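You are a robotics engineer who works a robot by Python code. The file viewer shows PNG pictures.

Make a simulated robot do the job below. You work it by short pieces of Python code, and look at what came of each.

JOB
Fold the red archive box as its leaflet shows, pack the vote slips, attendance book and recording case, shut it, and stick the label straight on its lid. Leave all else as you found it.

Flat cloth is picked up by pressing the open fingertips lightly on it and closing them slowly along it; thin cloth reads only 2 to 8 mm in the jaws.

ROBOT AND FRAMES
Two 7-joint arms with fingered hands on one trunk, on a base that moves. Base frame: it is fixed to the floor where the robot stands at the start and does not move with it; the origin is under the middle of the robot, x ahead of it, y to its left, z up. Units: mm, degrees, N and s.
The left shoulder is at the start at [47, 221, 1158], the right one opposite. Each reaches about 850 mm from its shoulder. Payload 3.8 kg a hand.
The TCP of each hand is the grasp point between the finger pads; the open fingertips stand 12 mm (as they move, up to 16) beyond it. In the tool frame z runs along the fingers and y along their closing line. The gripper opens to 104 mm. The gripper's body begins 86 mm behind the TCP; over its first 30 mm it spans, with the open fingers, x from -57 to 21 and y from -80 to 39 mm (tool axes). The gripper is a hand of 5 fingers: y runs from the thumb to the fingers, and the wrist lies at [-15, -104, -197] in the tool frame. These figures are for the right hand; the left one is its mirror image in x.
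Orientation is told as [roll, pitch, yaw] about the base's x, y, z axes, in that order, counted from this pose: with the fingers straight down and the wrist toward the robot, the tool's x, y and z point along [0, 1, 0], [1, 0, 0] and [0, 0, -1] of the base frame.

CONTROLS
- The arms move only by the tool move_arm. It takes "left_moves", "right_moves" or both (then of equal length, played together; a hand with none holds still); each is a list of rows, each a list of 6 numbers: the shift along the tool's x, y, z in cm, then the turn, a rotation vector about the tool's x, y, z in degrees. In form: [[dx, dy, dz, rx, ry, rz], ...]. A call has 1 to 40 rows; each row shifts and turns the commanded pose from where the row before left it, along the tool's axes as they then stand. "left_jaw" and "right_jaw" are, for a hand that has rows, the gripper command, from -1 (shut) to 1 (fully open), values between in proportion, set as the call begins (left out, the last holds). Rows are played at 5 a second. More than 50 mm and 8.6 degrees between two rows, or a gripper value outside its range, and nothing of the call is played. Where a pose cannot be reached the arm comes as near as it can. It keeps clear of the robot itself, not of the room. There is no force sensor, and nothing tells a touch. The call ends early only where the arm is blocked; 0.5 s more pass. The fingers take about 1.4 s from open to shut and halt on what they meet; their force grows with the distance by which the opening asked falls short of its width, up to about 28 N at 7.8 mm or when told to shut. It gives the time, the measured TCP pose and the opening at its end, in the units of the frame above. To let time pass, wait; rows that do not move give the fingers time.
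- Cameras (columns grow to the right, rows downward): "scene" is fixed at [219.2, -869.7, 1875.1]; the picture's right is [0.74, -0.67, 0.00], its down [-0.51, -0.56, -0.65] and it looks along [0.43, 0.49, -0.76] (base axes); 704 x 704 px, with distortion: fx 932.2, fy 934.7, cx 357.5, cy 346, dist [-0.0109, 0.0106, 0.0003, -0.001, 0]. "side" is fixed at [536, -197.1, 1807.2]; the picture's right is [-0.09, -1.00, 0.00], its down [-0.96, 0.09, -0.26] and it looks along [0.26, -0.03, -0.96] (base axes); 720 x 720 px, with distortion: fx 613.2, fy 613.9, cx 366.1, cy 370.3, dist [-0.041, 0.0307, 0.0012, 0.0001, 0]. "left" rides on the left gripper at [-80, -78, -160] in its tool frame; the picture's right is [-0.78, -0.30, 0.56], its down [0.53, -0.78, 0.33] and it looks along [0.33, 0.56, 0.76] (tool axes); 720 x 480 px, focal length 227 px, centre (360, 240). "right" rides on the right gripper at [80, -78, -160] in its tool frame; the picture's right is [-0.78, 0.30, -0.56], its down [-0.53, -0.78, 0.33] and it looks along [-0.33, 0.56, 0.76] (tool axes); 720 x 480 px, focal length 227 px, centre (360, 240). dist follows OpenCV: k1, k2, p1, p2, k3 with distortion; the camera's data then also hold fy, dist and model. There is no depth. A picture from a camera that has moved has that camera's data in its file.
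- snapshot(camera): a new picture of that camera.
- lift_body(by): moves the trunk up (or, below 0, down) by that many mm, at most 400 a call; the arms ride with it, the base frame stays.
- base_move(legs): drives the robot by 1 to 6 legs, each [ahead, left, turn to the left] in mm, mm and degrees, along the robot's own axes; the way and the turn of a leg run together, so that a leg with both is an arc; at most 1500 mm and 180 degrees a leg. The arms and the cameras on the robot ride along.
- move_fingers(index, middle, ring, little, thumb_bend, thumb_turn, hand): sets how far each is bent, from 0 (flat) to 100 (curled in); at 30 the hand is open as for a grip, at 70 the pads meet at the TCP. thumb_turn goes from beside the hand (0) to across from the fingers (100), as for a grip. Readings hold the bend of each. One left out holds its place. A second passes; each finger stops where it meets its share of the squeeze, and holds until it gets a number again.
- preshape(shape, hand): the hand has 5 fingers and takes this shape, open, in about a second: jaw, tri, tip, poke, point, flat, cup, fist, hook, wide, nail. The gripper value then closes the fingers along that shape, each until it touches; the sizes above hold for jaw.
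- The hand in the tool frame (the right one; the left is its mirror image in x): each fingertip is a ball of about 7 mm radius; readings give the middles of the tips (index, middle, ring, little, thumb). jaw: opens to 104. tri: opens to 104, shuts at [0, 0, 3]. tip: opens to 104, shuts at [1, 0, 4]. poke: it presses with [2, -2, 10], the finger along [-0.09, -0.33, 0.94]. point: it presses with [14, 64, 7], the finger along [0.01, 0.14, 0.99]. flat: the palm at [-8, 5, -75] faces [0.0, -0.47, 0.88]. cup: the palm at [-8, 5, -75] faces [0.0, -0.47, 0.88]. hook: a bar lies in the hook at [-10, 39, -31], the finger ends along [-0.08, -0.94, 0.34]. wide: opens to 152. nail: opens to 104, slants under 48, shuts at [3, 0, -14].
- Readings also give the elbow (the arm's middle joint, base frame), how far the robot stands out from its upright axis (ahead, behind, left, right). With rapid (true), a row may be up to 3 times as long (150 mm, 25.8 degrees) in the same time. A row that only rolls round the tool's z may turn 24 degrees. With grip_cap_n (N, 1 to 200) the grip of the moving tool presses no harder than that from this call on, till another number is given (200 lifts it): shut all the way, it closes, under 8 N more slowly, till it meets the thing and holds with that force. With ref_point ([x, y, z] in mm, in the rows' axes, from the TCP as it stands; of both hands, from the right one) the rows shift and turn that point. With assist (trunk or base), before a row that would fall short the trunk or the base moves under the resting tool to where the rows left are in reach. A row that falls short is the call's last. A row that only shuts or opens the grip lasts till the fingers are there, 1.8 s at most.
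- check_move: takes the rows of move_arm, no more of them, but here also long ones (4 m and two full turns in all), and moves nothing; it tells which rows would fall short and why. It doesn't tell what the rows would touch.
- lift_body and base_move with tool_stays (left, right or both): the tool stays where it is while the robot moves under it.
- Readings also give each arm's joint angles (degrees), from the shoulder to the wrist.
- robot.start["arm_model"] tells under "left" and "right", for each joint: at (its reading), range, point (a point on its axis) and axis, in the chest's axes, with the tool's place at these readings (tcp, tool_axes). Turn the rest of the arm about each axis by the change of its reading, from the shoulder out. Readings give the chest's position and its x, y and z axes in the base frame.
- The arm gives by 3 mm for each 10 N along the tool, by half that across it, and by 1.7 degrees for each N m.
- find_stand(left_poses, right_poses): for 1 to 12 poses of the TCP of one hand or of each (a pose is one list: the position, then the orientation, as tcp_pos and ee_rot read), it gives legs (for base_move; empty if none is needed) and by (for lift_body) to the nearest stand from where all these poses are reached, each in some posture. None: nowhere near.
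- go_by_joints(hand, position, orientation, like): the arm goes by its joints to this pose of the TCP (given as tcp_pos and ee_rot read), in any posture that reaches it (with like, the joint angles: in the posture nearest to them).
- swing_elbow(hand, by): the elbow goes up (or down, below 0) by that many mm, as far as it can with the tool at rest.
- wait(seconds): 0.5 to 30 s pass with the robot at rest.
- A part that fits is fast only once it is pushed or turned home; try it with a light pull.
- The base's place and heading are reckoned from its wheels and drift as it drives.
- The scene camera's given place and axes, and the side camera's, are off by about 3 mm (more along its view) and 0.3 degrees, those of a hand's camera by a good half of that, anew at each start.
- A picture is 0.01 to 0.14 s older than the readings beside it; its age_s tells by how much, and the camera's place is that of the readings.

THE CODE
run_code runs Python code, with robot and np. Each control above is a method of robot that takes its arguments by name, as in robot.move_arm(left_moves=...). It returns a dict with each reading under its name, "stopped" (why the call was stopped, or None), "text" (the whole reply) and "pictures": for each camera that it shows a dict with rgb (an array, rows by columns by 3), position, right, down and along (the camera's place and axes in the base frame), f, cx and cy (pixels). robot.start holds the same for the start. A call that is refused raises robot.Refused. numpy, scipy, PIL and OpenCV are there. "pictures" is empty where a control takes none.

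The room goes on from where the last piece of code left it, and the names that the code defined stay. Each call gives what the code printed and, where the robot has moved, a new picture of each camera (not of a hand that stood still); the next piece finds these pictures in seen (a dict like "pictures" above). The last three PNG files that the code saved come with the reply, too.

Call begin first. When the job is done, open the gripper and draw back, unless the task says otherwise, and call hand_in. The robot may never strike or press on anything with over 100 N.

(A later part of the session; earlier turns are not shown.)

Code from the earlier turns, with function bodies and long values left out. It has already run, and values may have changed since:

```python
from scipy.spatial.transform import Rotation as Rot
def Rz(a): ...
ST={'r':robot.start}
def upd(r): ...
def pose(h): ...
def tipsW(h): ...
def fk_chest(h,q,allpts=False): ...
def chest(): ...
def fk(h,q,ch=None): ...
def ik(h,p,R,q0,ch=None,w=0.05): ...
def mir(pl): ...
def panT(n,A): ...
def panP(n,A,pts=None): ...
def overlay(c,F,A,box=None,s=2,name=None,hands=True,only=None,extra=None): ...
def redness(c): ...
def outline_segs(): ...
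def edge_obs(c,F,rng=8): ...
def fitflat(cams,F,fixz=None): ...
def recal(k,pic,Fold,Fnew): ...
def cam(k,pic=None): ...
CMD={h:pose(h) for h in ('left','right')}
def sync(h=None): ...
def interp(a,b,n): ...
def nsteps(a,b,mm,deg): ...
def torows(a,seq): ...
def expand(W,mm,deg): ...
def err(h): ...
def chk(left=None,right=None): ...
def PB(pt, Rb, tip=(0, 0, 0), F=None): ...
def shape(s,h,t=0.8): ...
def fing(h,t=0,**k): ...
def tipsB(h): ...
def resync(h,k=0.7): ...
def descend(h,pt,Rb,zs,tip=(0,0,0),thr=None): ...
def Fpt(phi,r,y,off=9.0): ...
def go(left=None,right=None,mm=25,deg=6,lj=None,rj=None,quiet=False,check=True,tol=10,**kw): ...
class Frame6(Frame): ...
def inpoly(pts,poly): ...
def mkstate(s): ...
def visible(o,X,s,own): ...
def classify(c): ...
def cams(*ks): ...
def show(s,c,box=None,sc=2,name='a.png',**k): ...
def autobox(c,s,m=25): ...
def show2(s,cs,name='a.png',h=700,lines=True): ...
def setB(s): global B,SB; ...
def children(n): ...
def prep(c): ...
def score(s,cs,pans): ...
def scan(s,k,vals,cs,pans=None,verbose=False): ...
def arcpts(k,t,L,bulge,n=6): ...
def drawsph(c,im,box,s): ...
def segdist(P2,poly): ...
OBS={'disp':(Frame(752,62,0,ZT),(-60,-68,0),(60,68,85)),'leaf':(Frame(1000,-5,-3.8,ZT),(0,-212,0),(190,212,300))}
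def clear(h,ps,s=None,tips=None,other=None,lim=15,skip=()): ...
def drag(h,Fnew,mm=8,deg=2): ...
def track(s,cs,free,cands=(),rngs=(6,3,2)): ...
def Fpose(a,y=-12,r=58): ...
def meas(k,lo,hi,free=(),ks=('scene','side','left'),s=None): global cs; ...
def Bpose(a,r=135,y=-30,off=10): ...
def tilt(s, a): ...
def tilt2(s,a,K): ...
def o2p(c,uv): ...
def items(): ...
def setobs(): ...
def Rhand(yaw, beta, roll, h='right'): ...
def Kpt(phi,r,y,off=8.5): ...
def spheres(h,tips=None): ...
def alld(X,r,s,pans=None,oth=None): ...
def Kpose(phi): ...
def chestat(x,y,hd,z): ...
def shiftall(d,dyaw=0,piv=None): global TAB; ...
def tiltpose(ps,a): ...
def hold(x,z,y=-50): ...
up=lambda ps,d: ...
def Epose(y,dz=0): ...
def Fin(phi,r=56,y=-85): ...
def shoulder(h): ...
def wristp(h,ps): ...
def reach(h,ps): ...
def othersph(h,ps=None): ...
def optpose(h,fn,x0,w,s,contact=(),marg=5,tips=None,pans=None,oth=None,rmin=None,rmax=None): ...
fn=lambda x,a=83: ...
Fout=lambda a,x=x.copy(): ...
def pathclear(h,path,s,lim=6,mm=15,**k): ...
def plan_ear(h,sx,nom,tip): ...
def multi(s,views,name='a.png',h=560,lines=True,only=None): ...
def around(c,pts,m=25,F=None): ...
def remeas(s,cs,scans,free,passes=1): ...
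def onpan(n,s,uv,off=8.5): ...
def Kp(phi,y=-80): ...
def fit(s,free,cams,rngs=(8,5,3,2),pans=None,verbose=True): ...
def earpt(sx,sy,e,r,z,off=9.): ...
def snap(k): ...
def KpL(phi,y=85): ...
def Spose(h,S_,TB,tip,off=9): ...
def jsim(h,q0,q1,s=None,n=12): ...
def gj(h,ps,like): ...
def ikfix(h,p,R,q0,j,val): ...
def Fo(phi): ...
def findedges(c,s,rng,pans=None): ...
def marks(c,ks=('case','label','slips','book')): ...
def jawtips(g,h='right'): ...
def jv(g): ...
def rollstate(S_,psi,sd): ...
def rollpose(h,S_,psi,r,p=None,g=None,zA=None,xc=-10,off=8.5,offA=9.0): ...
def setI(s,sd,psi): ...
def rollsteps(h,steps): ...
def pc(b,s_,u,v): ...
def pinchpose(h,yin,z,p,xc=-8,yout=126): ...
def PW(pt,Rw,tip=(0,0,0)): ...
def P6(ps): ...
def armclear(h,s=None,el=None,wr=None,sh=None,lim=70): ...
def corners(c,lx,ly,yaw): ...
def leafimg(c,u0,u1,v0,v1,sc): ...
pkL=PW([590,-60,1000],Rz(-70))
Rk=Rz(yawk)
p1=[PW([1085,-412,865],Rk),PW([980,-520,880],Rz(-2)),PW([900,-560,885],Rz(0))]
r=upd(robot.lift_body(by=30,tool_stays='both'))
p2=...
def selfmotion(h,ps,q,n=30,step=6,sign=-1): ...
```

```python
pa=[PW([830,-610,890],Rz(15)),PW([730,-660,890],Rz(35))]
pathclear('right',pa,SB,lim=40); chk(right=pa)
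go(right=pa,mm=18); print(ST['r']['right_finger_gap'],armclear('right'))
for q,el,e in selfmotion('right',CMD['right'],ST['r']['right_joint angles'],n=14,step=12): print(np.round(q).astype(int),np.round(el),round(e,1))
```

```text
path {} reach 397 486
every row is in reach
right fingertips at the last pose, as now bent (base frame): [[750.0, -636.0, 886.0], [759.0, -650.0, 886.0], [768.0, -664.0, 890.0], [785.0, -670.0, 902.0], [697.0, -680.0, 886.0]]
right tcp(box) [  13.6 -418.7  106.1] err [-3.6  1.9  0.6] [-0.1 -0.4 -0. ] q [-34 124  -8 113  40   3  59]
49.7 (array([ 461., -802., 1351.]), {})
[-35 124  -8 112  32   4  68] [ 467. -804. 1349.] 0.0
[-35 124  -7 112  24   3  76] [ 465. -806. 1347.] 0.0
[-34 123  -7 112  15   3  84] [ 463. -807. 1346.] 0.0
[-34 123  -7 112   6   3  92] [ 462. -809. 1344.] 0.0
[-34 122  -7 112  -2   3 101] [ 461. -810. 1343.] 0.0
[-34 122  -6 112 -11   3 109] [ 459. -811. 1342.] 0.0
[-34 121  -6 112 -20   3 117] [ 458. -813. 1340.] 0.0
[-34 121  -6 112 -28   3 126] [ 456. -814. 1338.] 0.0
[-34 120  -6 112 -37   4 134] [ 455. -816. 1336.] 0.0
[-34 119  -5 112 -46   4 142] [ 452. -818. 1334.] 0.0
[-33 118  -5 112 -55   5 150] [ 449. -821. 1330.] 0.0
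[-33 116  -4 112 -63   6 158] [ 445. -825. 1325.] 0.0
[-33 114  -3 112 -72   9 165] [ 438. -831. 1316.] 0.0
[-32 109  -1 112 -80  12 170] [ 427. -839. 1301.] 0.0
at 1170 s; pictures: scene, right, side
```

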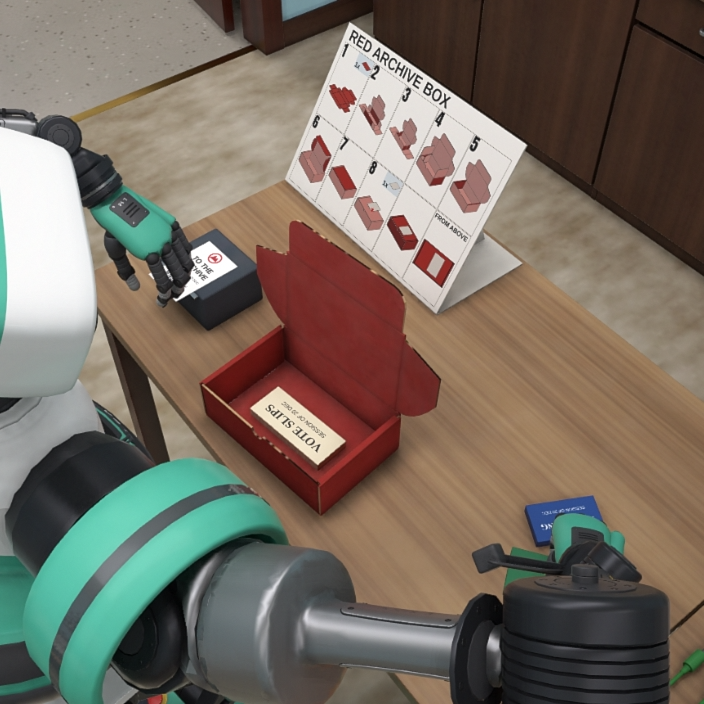

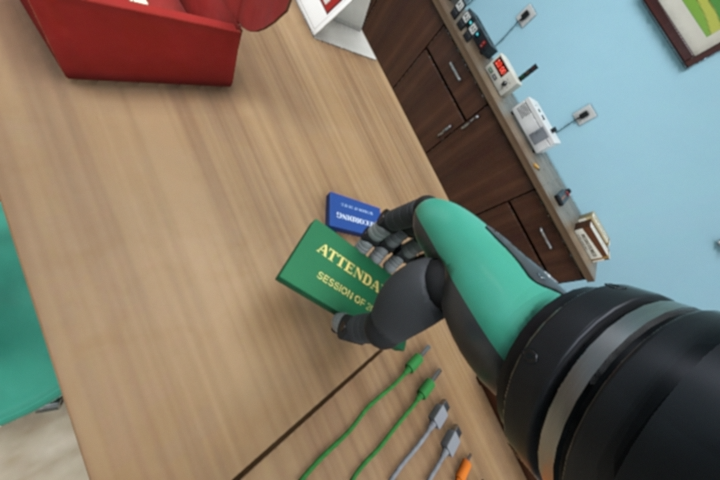

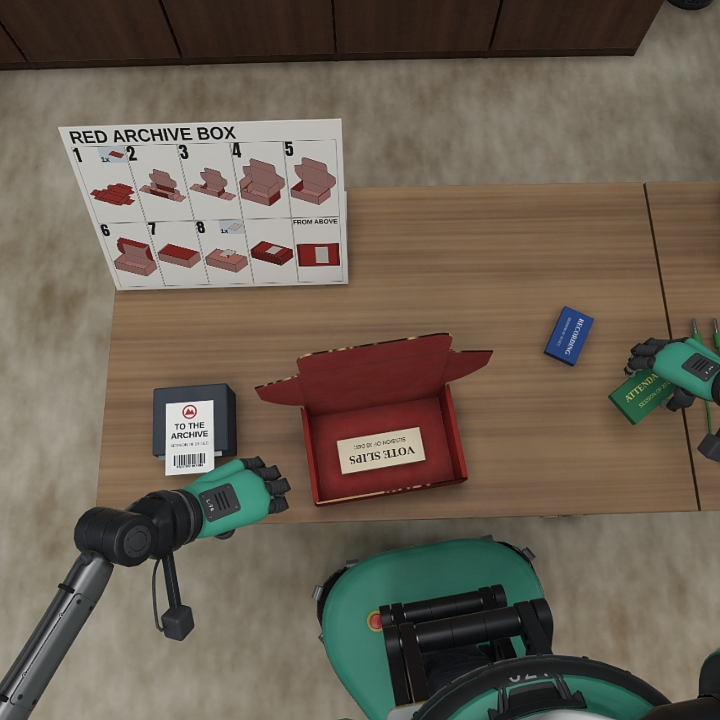

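```python
ps=CMD['right']; q0=np.array(ST['r']['right_joint angles'])
def hop(h,qa,qb,ps):
    d=[];a=[]
    for t in np.linspace(0,1,11):
        p,R,_=fk(h,qa*(1-t)+qb*t); d.append(np.linalg.norm(p-ps[0])); a.append(np.degrees(Rot.from_matrix(R@ps[1].T).magnitude()))
    return round(max(d)),round(max(a))
qs=[q0]
for seed in [[-32,100,0,112,90,-20,10],[-28,75,10,112,85,-45,0],[-15,45,10,112,70,-70,-5]]:
    q,e=ik('right',ps[0],ps[1],seed); print(np.round(q).astype(int),round(e,1),np.round(fk('right',q)[2][3]),hop('right',qs[-1],q,ps)); qs.append(q)
for q,el,e in selfmotion('right',ps,qs[-1],n=5,step=12): print(np.round(q).astype(int),np.round(el),round(e,1))
```

```text
[-33 101   4 112  91 -20  -8] 0.1 [ 406. -851. 1270.] (17, 5)
[-13  74  -1 112  77 -43 -12] 0.1 [ 353. -850. 1156.] (12, 1)
[-10  51   9 112  65 -64 -21] 0.0 [ 332. -800. 1057.] (4, 1)
[ -7  43  12 112  61 -70 -25] [ 332. -774. 1029.] 0.0
[ -5  35  15 112  56 -76 -29] [ 335. -745. 1004.] 0.0
[ -2  28  18 112  51 -82 -33] [ 341. -714.  984.] 0.0
[  0  21  21 112  46 -87 -37] [ 350. -682.  969.] 0.0
[  4  14  25 112  41 -92 -42] [ 361. -649.  959.] 0.0
at 1170 s; pictures: none, as the robot has not moved
```

```python
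for q in qs[1:]:
    gj('right',ps,q); print(ST['r']['right_finger_gap'],ST['r']['right_elbow'])
pkL=PW([600,40,960],Rz(-70)); pathclear('left',[pkL],SB,lim=60); go(left=pkL); print(armclear('left'))
p2=[PW([700,-490,895],Rz(22)),PB([-6,-150,112],Rz(8)),PB([-3,4,110],Rz(0)),PB([-1,4,60],Rz(0))]
pathclear('right',p2,SB,lim=40); chk(right=p2)
```

```text
Traceback (most recent call last):
  File "code142", line 2, in <module>
    gj('right',ps,q); print(ST['r']['right_finger_gap'],ST['r']['right_elbow'])
    ~~^^^^^^^^^^^^^^
  File "code81", line 10, in gj
    r=upd(robot.go_by_joints(hand=h,position=[float(v) for v in ps[0]],orientation=[float(v) for v in EE(ps[1])],like=[float(v) for v in like])); CMD[h]=ps
          ~~~~~~~~~~~~~~~~~~^^^^^^^^^^^^^^^^^^^^^^^^^^^^^^^^^^^^^^^^^^^^^^^^^^^^^^^^^^^^^^^^^^^^^^^^^^^^^^^^^^^^^^^^^^^^^^^^^^^^^^^^^^^^^^^^^^^
Refused: it found no way there; nothing moved
at 1170 s; pictures: scene, side
```

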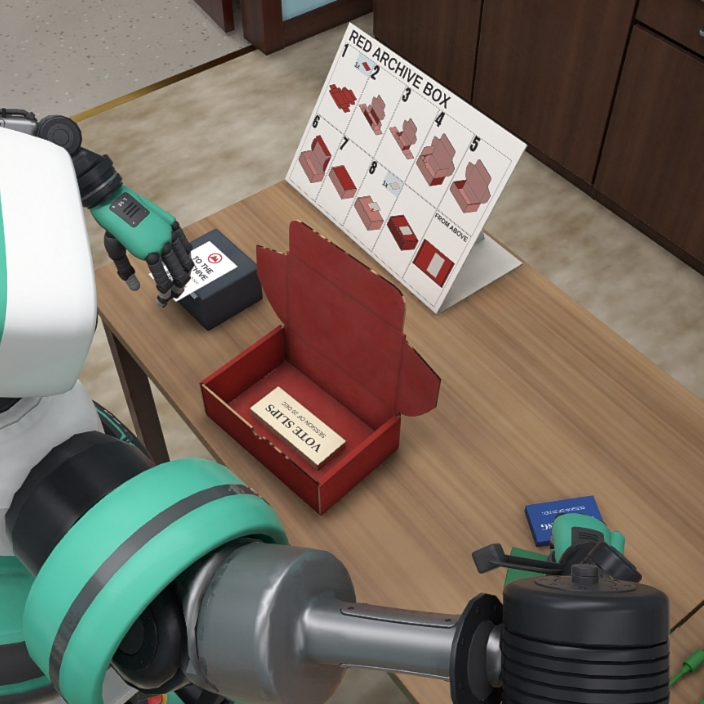

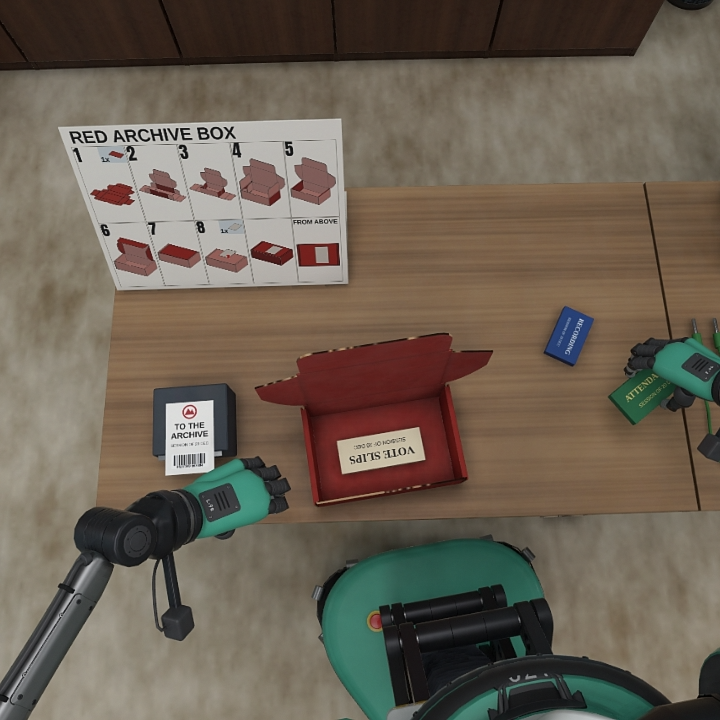

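```python
def cont(h,q,path,start=None):
    seq=expand({h:path},20,6)[h]; q=np.array(q,float)
    for p,R in seq: q,e=ik(h,p,R,q)
    return q,e
for pt,yaw in [([740,-660,960],35),([760,-680,980],45),([780,-660,960],50)]:
    tp=PW(pt,Rz(yaw)); q,e=cont('right',ST['r']['right_joint angles'],[tp]); print(pt,yaw,np.round(q).astype(int),round(e,1),round(reach('right',tp)))
    for q,el,e in selfmotion('right',tp,q,n=10,step=18)[1::2]: print('   ',np.round(q).astype(int),np.round(el),round(e,1))
```

```text
[740, -660, 960] 35 [-24 139 -16 115  44  13  68] 0.0 383
    [-22 134 -14 115  18  10  91] [ 452. -778. 1405.] 0.0
    [-20 129 -13 115  -9  10 115] [ 442. -792. 1393.] 0.0
    [-18 124 -12 115 -36  11 138] [ 430. -808. 1378.] 0.0
    [-15 116 -10 115 -62  17 159] [ 412. -830. 1347.] 0.0
    [ -5 100 -11 115 -83  31 170] [ 383. -856. 1280.] 0.0
[760, -680, 980] 45 [-27 144 -17 106  38  28  70] 0.0 423
    [-24 134 -13 106  11  24  90] [ 457. -776. 1403.] 0.0
    [-21 124  -9 106 -16  25 111] [ 437. -806. 1375.] 0.0
    [-18 113  -3 106 -43  30 131] [ 415. -834. 1334.] 0.0
    [-21  99   9 106 -65  40 144] [ 395. -854. 1273.] 0.0
    [-41  93  33 106 -72  45 147] [ 388. -857. 1245.] 0.0
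[780, -660, 960] 50 [-35 144 -11 100  36  30  69] 0.0 444
    [-34 134  -4 100  10  26  89] [ 485. -772. 1382.] 0.0
    [-33 124   3 100 -17  26 109] [ 465. -803. 1353.] 0.0
    [-37 113  15 100 -43  31 127] [ 445. -829. 1312.] 0.0
    [-51 103  36 100 -60  39 137] [ 429. -844. 1269.] 0.0
    [-64 100  51 100 -65  42 140] [ 424. -847. 1252.] 0.0
at 1170 s; pictures: none, as the robot has not moved
```

```python
q0=np.array(ST['r']['right_joint angles']); q1=q0.copy(); q1[5]=-18
pa_,Ra_,_=fk('right',q0); pb_,Rb_,_=fk('right',q1)
tp=(CMD['right'][0]+pb_-pa_,Rb_@Ra_.T@CMD['right'][1]); print(tp[0],tp[1][:,2],clear('right',tp,SB,lim=70))
for q,el,e in selfmotion('right',tp,q1,n=12,step=15): print('   ',np.round(q).astype(int),np.round(el),round(e,1))
chk(right=[tp])
```

```text
[ 733.8 -739.8  878.8] [-0.  -0.3 -1. ] {}
    [-34 119  -6 112  48 -21  47] [ 453. -818. 1334.] 0.0
    [-32 112  -3 112  53 -26  37] [ 434. -834. 1311.] 0.0
    [-32 104   2 112  55 -32  28] [ 413. -848. 1280.] 0.0
    [-36  97   9 112  55 -37  22] [ 397. -855. 1254.] 0.0
    [-44  94  19 112  55 -39  19] [ 389. -857. 1240.] 0.0
    [-54  93  30 112  55 -40  18] [ 386. -858. 1234.] 0.0
    [-64  92  40 112  55 -41  17] [ 384. -858. 1231.] 0.0
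    [-64  92  40 112  55 -41  17] [ 384. -858. 1231.] 0.0
    [-64  92  40 112  55 -41  17] [ 384. -858. 1231.] 0.0
    [-64  92  40 112  55 -41  17] [ 384. -858. 1231.] 0.0
    [-64  92  40 112  55 -41  17] [ 384. -858. 1231.] 0.0
    [-64  92  40 112  55 -41  17] [ 384. -858. 1231.] 0.0
every row is in reach
right fingertips at the last pose, as now bent (base frame): [[757.0, -723.0, 868.0], [764.0, -738.0, 872.0], [770.0, -751.0, 881.0], [786.0, -756.0, 894.0], [698.0, -754.0, 881.0]]
at 1170 s; pictures: scene, side
```

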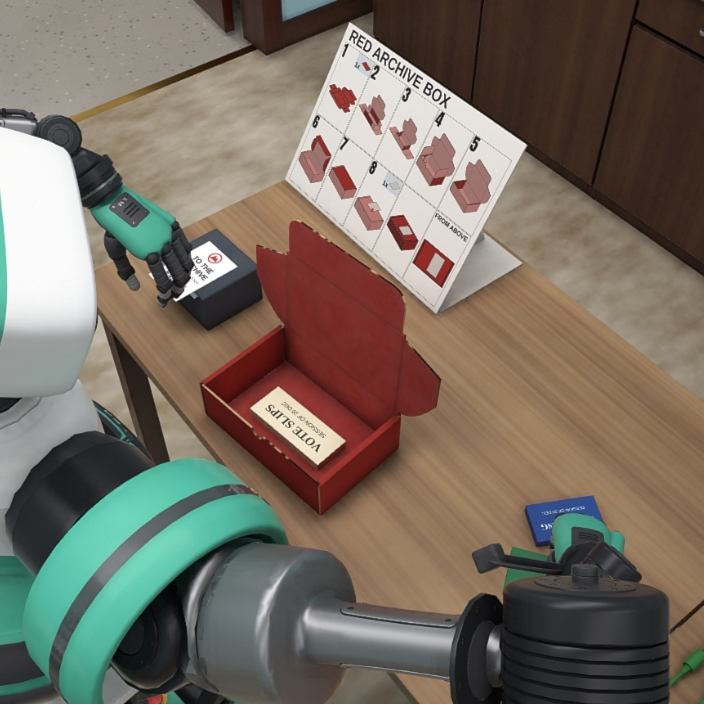

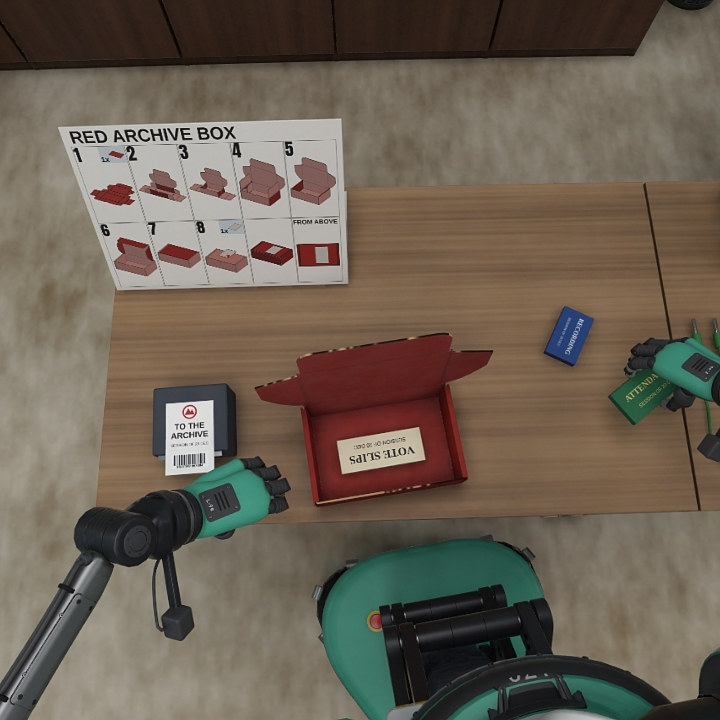

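```python
q0=np.array(ST['r']['right_joint angles'])
for pt,yaw,seed in [([730,-640,910],35,[-10,51,9,112,65,-64,-21]),([750,-620,910],35,[-20,60,20,115,70,-64,-10]),([740,-660,900],35,[-30,70,20,112,70,-50,0])]:
    tp=PW(pt,Rz(yaw)); q,e=ik('right',tp[0],tp[1],seed); print(np.round(q).astype(int),round(e,1),hop('right',q0,q,tp)); jsim('right',q0,q)
```

```text
[ -7  51   8 116  63 -66 -16] 0.0 (69, 16)
tcp range [  14.2 -462.5  106.7] [  48.6 -400.6  125.5] {}
[  1  53  -1 113  62 -64 -12] 0.1 (92, 17)
tcp range [  14.2 -473.4  106.7] [  51.4 -382.1  125.5] {}
[ -9  66   1 111  73 -52 -15] 0.1 (56, 15)
tcp range [  14.2 -473.9  106.7] [  48.2 -419.9  120.2] {}
at 1170 s; pictures: none, as the robot has not moved
```

```python
tp=PW([730,-640,910],Rz(35))
try:
    gj('right',tp,[-7,51,8,116,63,-66,-16])
except robot.Refused as e: print('refused',e)
print(ST['r']['right_finger_gap'],ST['r']['right_elbow'])
```

```text
refused it found no way there; nothing moved
49.7 [461.3, -802.0, 1351.3]
at 1170 s; pictures: scene, side
```

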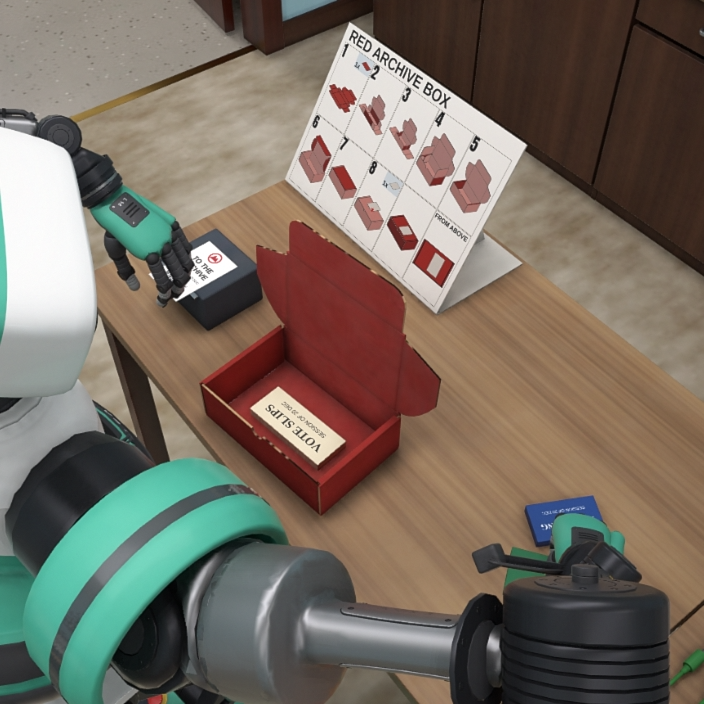

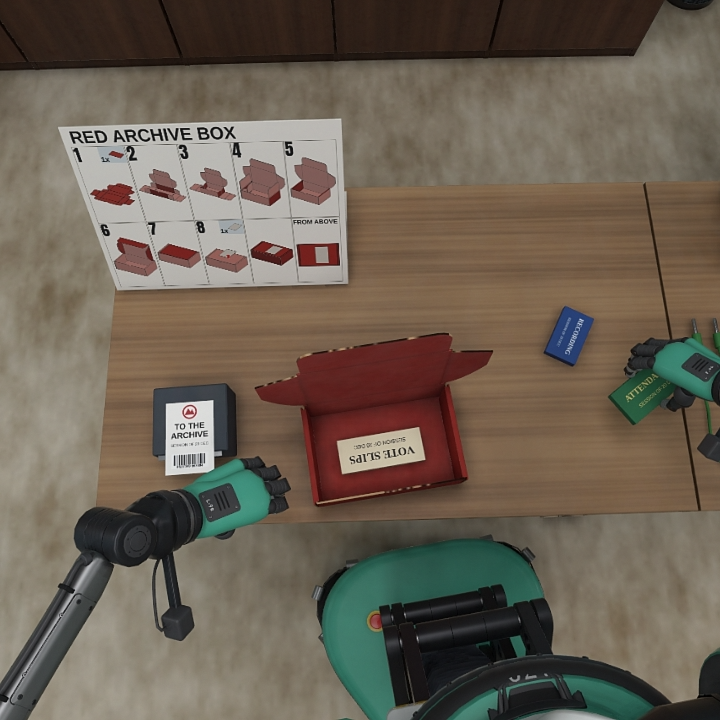

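```python
def jointmove(h,dq,n=4,mm=15,play=True):
    q0=np.array(ST['r'][h+'_joint angles']); pa_,Ra_,_=fk(h,q0); P=[]
    for t in np.linspace(0,1,n+1)[1:]:
        pb_,Rb_,_=fk(h,q0+t*np.array(dq,float)); P.append((CMD[h][0]+pb_-pa_,Rb_@Ra_.T@CMD[h][1]))
    print(np.round(P[-1][0]),np.round(P[-1][1][:,2],2)); w=pathclear(h,P,SB,lim=60)
    if play and min([v[1] for v in w.values()]+[99])>35: go(**{h:P},mm=mm,deg=4)
    return P
go(right=up(CMD['right'],25))
jointmove('right',[0,0,0,0,0,-22,0]); print(ST['r']['right_finger_gap'],ST['r']['right_elbow'])
for q,el,e in selfmotion('right',CMD['right'],ST['r']['right_joint angles'],n=7,step=12): print('   ',np.round(q).astype(int),np.round(el),round(e,1))
```

```text
right tcp(box) [  15.6 -419.7  132.6] err [-1.6  0.8  2.1] [-0.2 -0.3 -0.2] q [-28 129 -13 115  42   6  61]
[ 737. -743.  905.] [-0.  -0.3 -0.9]
path {} reach 386 386
right tcp(box) [  13.8 -503.   120.6] err [-3.8  1.1 -0.2] [-0.  -0.4  0.1] q [-28 128 -13 116  41 -16  62]
50.4 [455.9, -790.1, 1379.1]
    [-28 126 -11 115  49 -18  52] [ 455. -801. 1366.] 0.0
    [-26 121 -10 115  53 -22  44] [ 442. -815. 1351.] 0.0
    [-24 114  -9 115  56 -26  36] [ 426. -830. 1330.] 0.0
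    [-21 107  -7 115  58 -32  28] [ 409. -844. 1304.] 0.0
    [-17 100  -7 115  58 -37  22] [ 393. -853. 1274.] 0.0
    [-11  95 -10 115  57 -41  18] [ 382. -857. 1252.] 0.0
    [ -3  93 -17 115  57 -43  17] [ 378. -858. 1242.] 0.0
at 1172 s; pictures: scene, right, side
```

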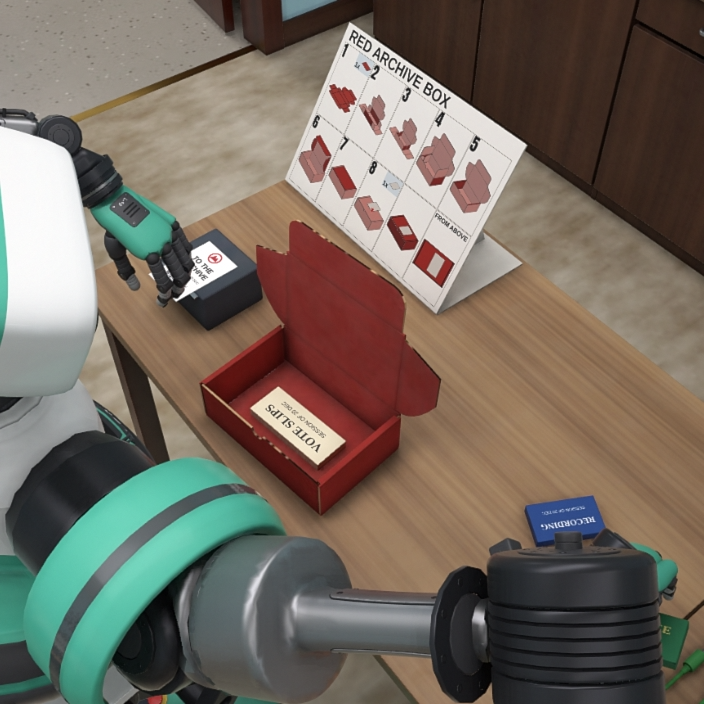

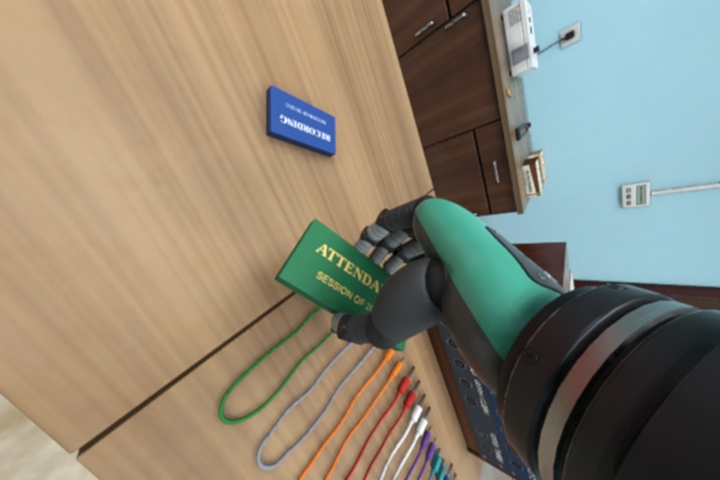

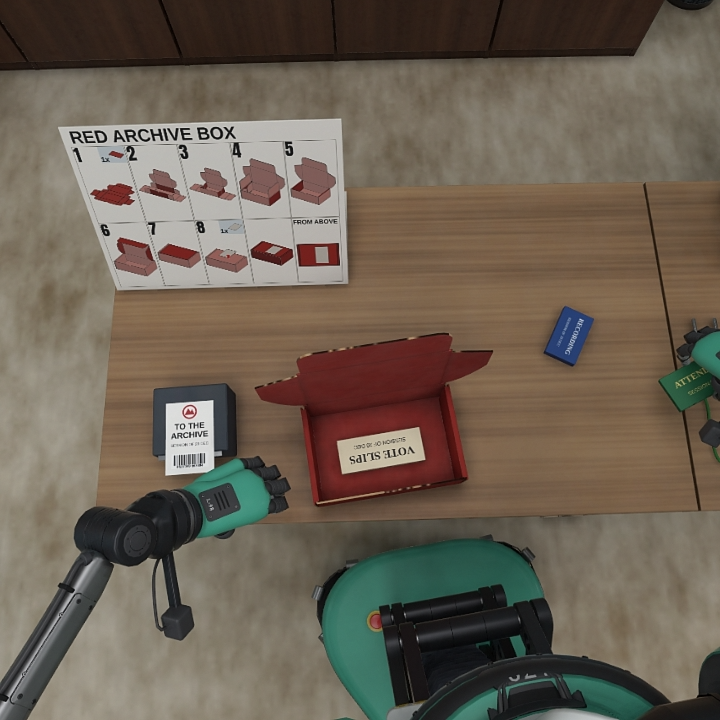

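```python
r=upd(robot.swing_elbow(hand='right',by=-110)); print(r['text'].split('time_s')[0],r['right_joint angles'],r['right_elbow'],err('right'))
q=np.array(ST['r']['right_joint angles'])
if 92<q[1]<106:
    jointmove('right',[0,78-q[1],0,0,0,0,0]); print(ST['r']['right_finger_gap'],ST['r']['right_elbow'])
    for q,el,e in selfmotion('right',CMD['right'],ST['r']['right_joint angles'],n=7,step=12): print('   ',np.round(q).astype(int),np.round(el),round(e,1))
```

```text
[-17.7, 97.3, -6.8, 114.6, 55.7, -38.3, 21.5] [388.7, -854.2, 1268.3] (array([-3.8,  1.2, -0.3]), array([-0.1, -0.3,  0.1]))
[ 711. -674.  852.] [-0.1 -0.  -1. ]
path {'table': ('tip0', 54.7)} reach 391 391
right tcp(box) [  -4.4 -433.4   67.9] err [-2.  -0.4  0.3] [ 0.3 -0.3  0.2] q [-44 100   9 114  52 -23  43]
50.4 [405.9, -850.6, 1258.6]
    [-50  97  17 114  55 -25  38] [ 400. -853. 1249.] 0.0
    [-57  95  25 114  56 -27  36] [ 394. -854. 1241.] 0.0
    [-64  94  32 114  56 -28  34] [ 391. -855. 1236.] 0.0
    [-64  94  32 114  56 -28  34] [ 391. -855. 1236.] 0.0
    [-64  94  32 114  56 -28  34] [ 391. -855. 1236.] 0.0
    [-64  94  32 114  56 -28  34] [ 391. -855. 1236.] 0.0
    [-64  94  32 114  56 -28  34] [ 391. -855. 1236.] 0.0
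at 1176 s; pictures: scene, right, side
```

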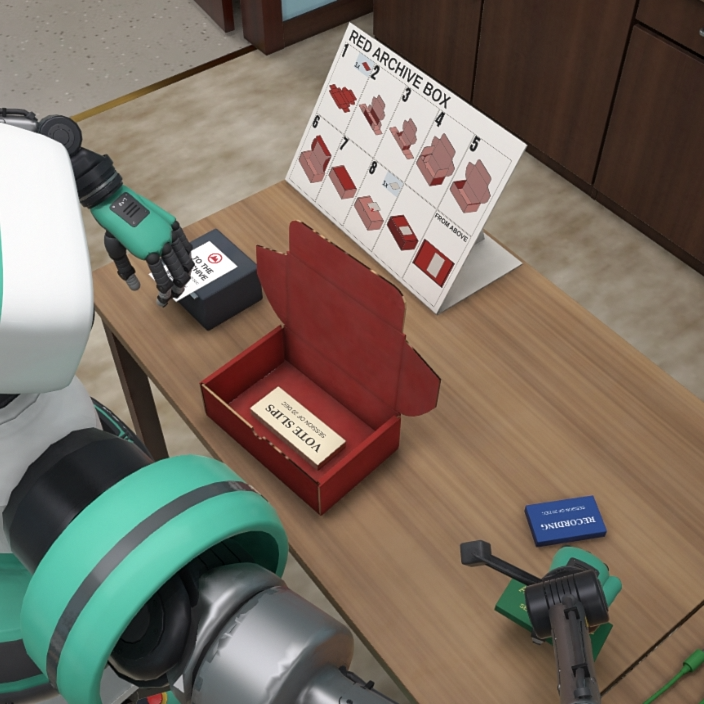

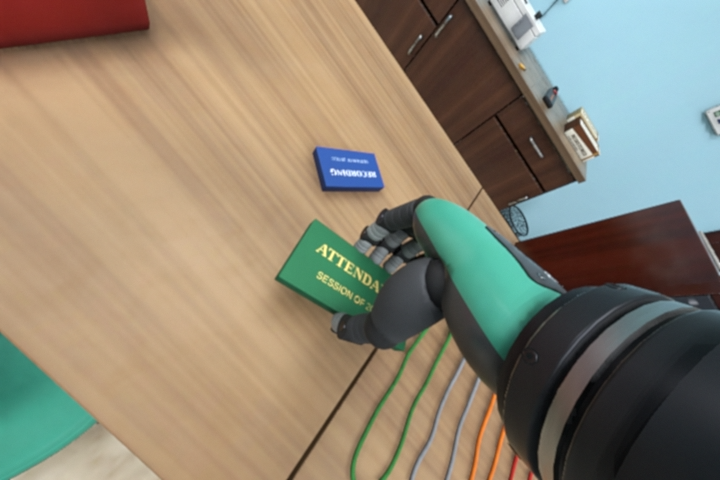

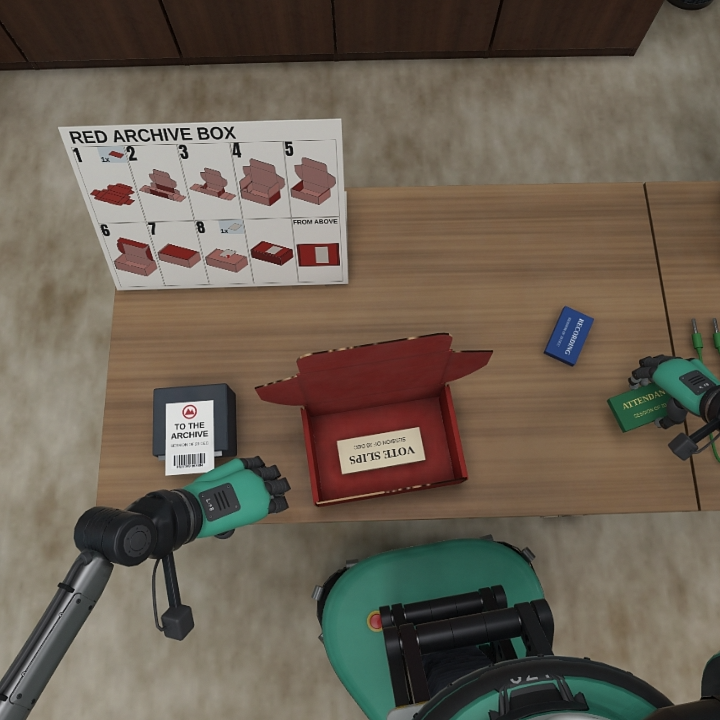

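```python
q0=np.array(ST['r']['right_joint angles'])
tp=PW([715,-660,895],Rz(28))
q,e=ik('right',tp[0],tp[1],[-20,60,5,114,65,-55,5]); print(np.round(q),e,hop('right',q0,q,tp)); jsim('right',q0,q)
try:
    gj('right',tp,q)
except robot.Refused as e: print('refused',e)
print(ST['r']['right_finger_gap'],ST['r']['right_elbow'])
```

```text
[-21.  63.  10. 118.  64. -51.  -5.] 0.020065364198385262 (44, 11)
tcp range [  -3.6 -448.6   68.4] [   2.2 -419.4  110.5] {}
right (array([-1. , -0.5,  0.6]), array([-0. , -0.2, -0. ])) [-20.8, 63.1, 10.0, 117.4, 63.8, -50.8, -4.9]
50.4 [320.1, -832.4, 1115.4]
at 1178 s; pictures: scene, right, side
```

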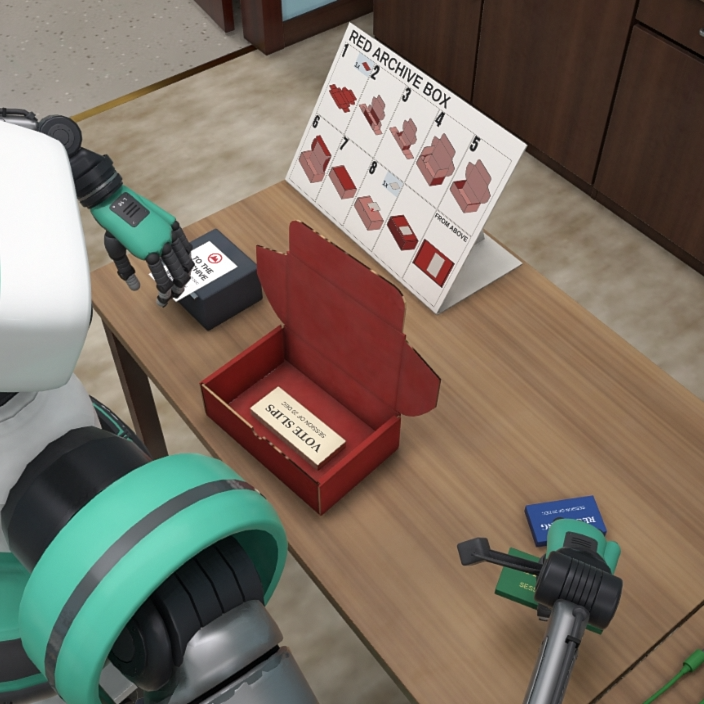

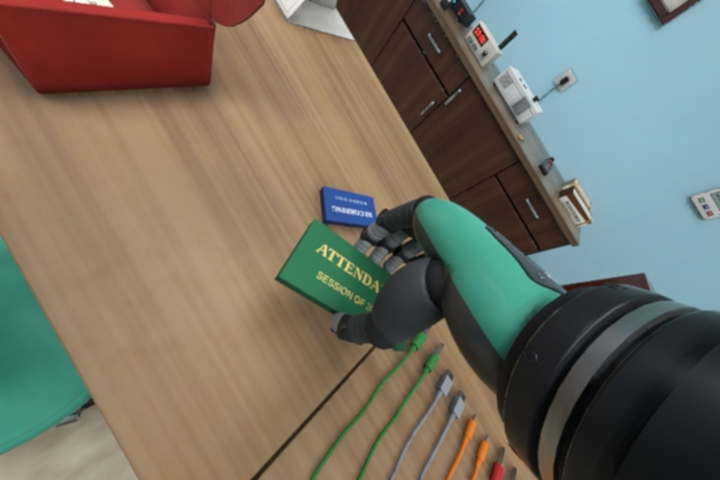

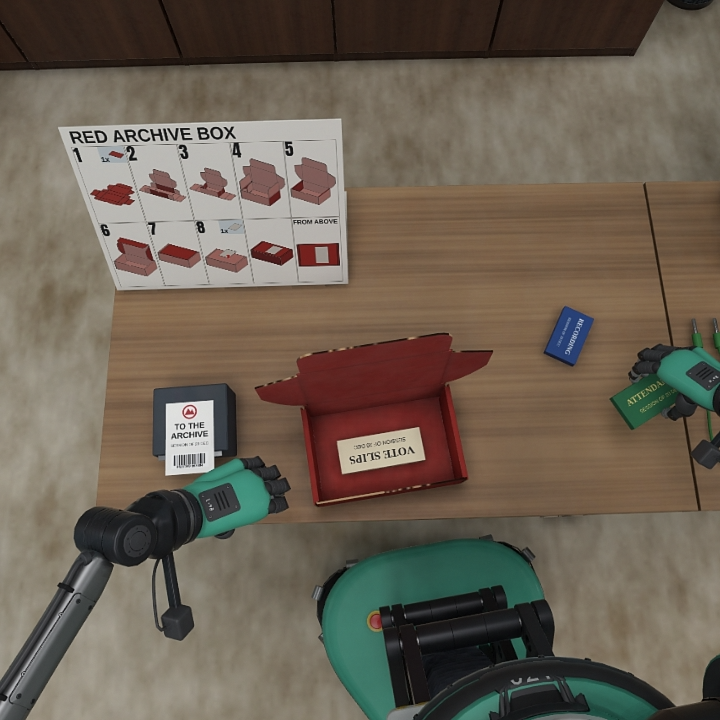

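```python
r=upd(robot.swing_elbow(hand='right',by=-90)); print(r['right_joint angles'],r['right_elbow'],err('right'))
pkL=PW([640,70,960],Rz(-60))
q0=np.array(ST['r']['left_joint angles']); q,e=ik('left',pkL[0],pkL[1],[20,55,-15,110,90,-70,-40]); print(np.round(q),e); jsim('left',q0,q)
p2=[PW([700,-490,895],Rz(22)),PB([-6,-150,112],Rz(8)),PB([-3,4,110],Rz(0)),PB([-1,4,60],Rz(0))]
chk(right=p2); qL=q
```

```text
[-11.9, 39.2, 15.6, 117.4, 54.0, -70.3, -17.8] [309.2, -764.0, 1023.5] (array([-1. , -0.7,  0.1]), array([-0.2,  0. ,  0. ]))
[ -5.  58.  18. 102.  93. -85. -61.] 0.07185486770683726
tcp range [-80.7 187.8 175.5] [ -0.5 314.1 219.6] {}
every row is in reach
right fingertips at the last pose, as now bent (base frame): [[711.0, -230.0, 840.0], [711.0, -247.0, 840.0], [712.0, -263.0, 844.0], [724.0, -277.0, 856.0], [643.0, -240.0, 841.0]]
at 1179 s; pictures: scene, side
```

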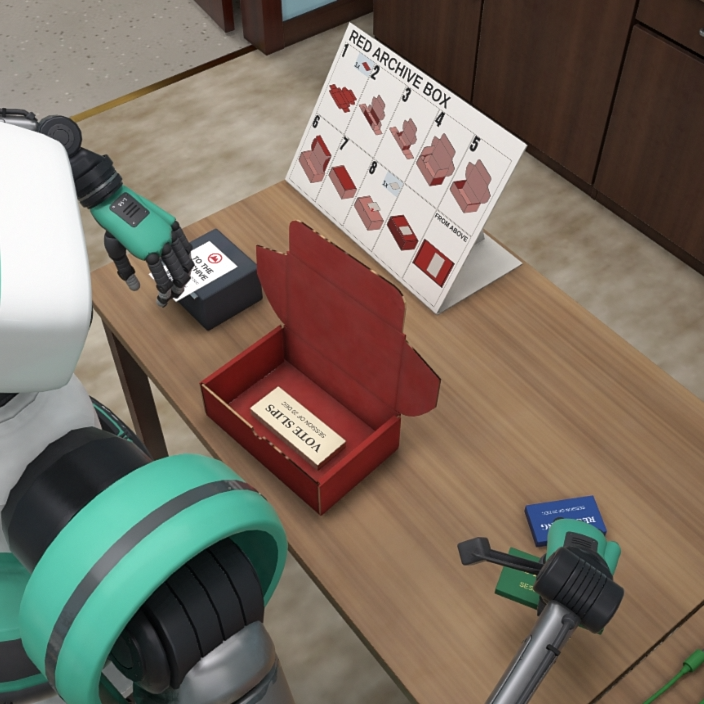

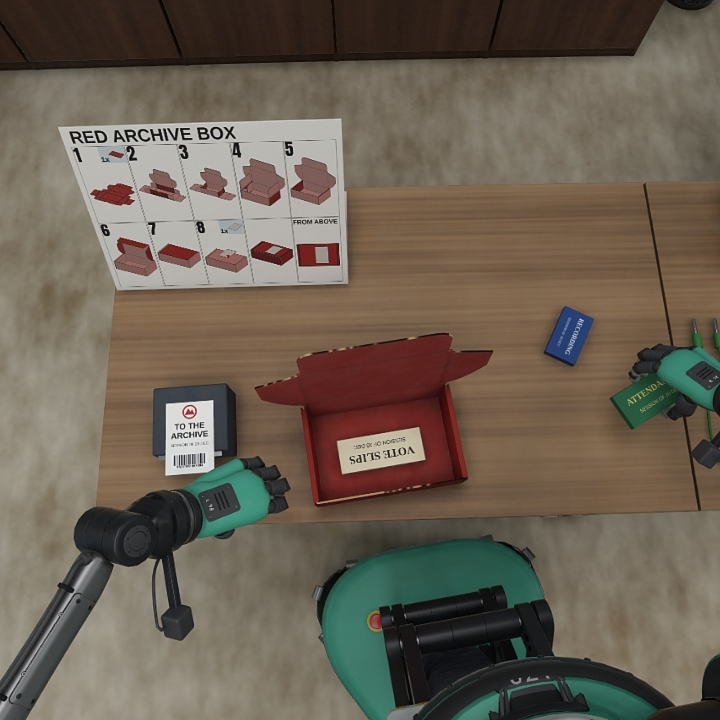

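```python
gj('left',pkL,qL)
pathclear('right',p2,SB,lim=30)
go(right=p2[:3],mm=18)
cs=cams('scene','side','right')
sf=fit(SB,['x','y','yaw'],cs[:2],rngs=(4,2)); sr=fit(SB,['x','y','yaw'],cs[2:],rngs=(8,4,2))
print(ST['r']['right_finger_gap'])
ptsB=[[-80,125,0],[80,125,0],[-80,-125,80],[80,-125,80]]
multi(SB,[around(c,ptsB,10) for c in cs],'a.png',h=560,lines=True)
```

```text
left (array([-0.6,  0.9, -1. ]), array([ 0.1,  0. , -0. ])) [-5.3, 58.0, 17.8, 101.9, 92.6, -85.3, -61.0]
path {'dR': ('f1', 25.3), 'SR': ('tip1', 25.0), 'rR': ('tip1', 24.9), 'IR': ('tip1', 25.1), 'lid': ('f1', 17.7), 'eKR': ('tip1', 29.9), 'F': ('f4', 18.6), 'K': ('f1', 18.9)} reach 323 449
right tcp(box) [ -3.8   3.8 109.9] err [-0.8 -0.2 -0.1] [-0.1 -0.   0.4] q [ 23   0 -54 106 -15 -96  51]
{'x': 681.7, 'y': -242.5, 'yaw': 4.2} med 0.49 n 393
{'x': 685.4, 'y': -241.0, 'yaw': 4.2} med 0.39 n 135
50.4
at 1187 s; pictures: scene, right, left, side, a.png
```

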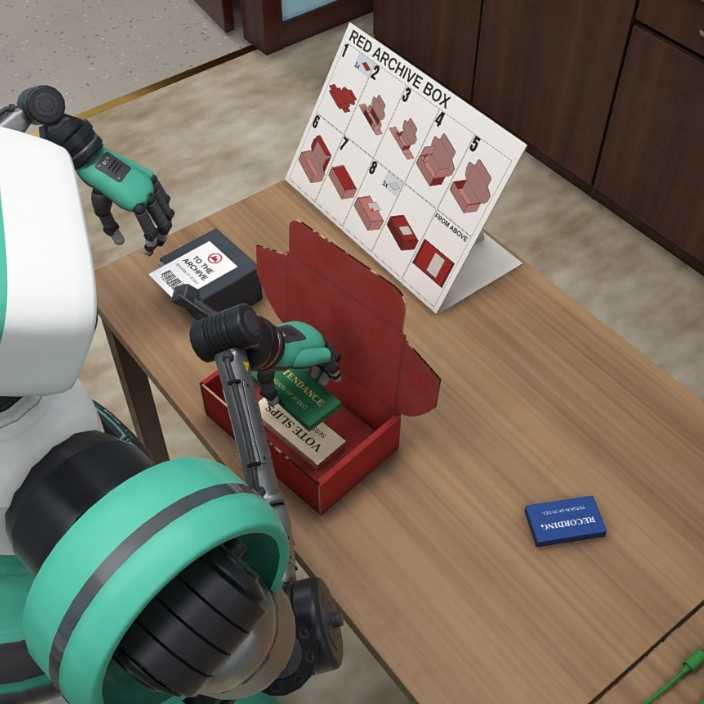

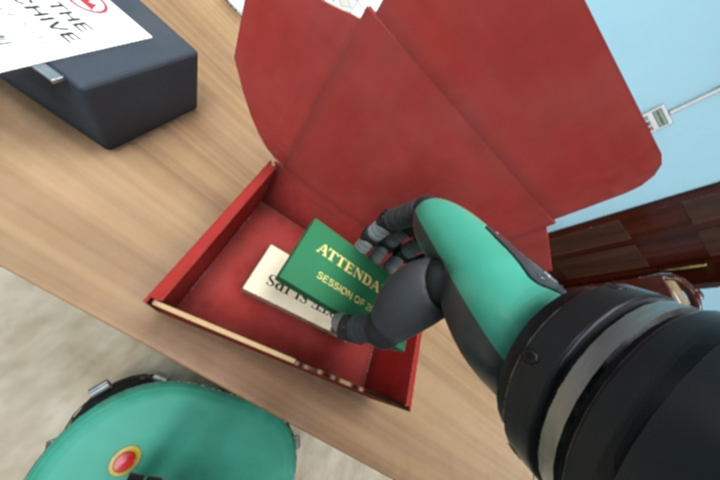

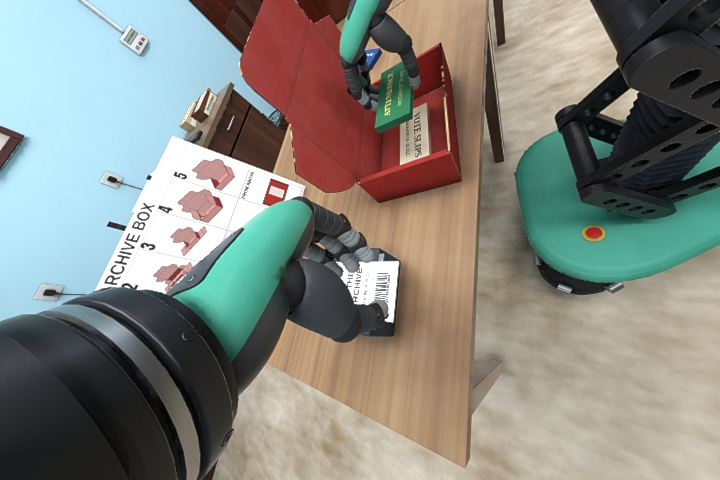

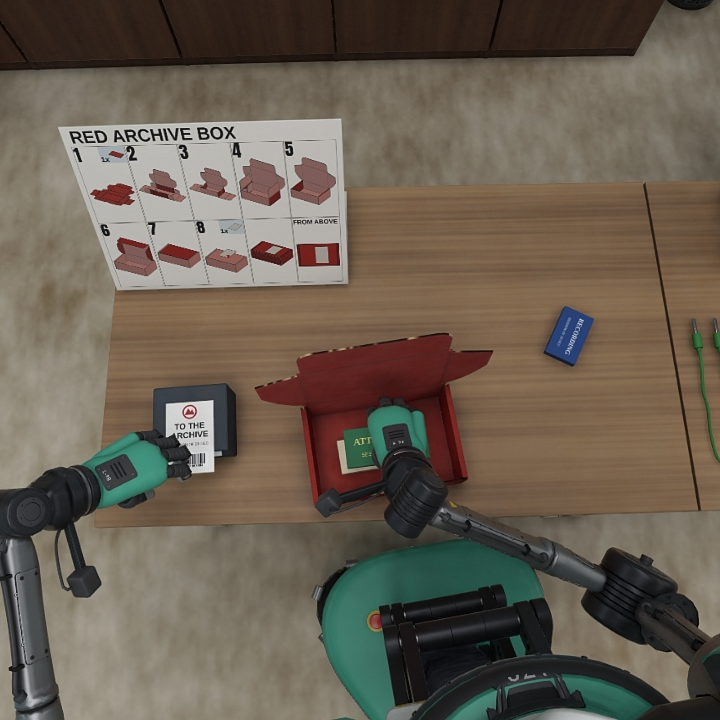

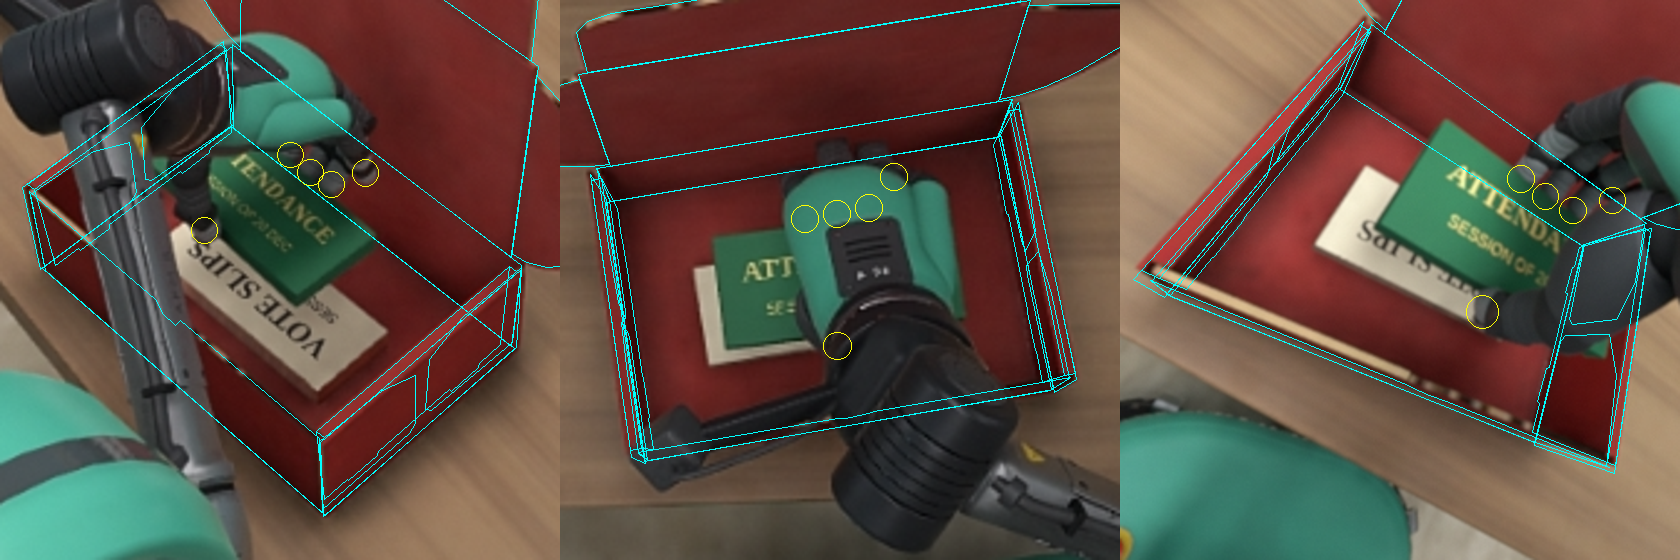

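```python
go(right=PB([-1,4,60],Rz(0)),mm=12); print(armclear('right'))
go(right=PB([-0.5,4,36],Rz(0)),mm=8)
for z in (30,27,25):
    go(right=PB([-0.5,4,z],Rz(0)),mm=3,quiet=True); print(z,err('right')[0],tipsB('right')[:,2])
r=upd(robot.move_arm(right_moves=[[0]*6]*2,right_jaw=jv(41))); upd(robot.wait(seconds=0.8)); print(ST['r']['right_finger_gap'])
go(right=[PB([-2,4,55],Rz(0)),PB([-5,0,112],Rz(0)),PB([-8,-150,115],Rz(15))],mm=15)
cs=cams('scene','side','right')
multi(SB,[around(c,ptsB,10) for c in cs],'a.png',h=560,lines=False)
```

```text
right tcp(box) [-2.5  5.5 59.7] err [-1.5  1.5 -0.3] [ 0.  -0.1  0.4] q [ 20   1 -56 100 -15 -88  55]
(array([ 428., -544.,  963.]), {})
right tcp(box) [-1.5  4.8 35.5] err [-1.   0.8 -0.5] [-0.1 -0.1  0.4] q [ 20   2 -56  97 -16 -84  56]
30 [-2.1  0.  -0.2] [25.7 25.6 29.8 42.1 26.5]
27 [0.  0.6 0.5] [23.4 23.4 27.6 39.8 24.1]
25 [0.1 1.  2. ] [23.  23.6 27.1 39.3 23.6]
69.3
right tcp(box) [  -9.1 -150.3  115.3] err [-1.1 -0.3  0.3] [ 0.1 -0.4 -0.1] q [ 14  30 -38 128  11 -84  35]
at 1197 s; pictures: scene, right, side, a.png
```

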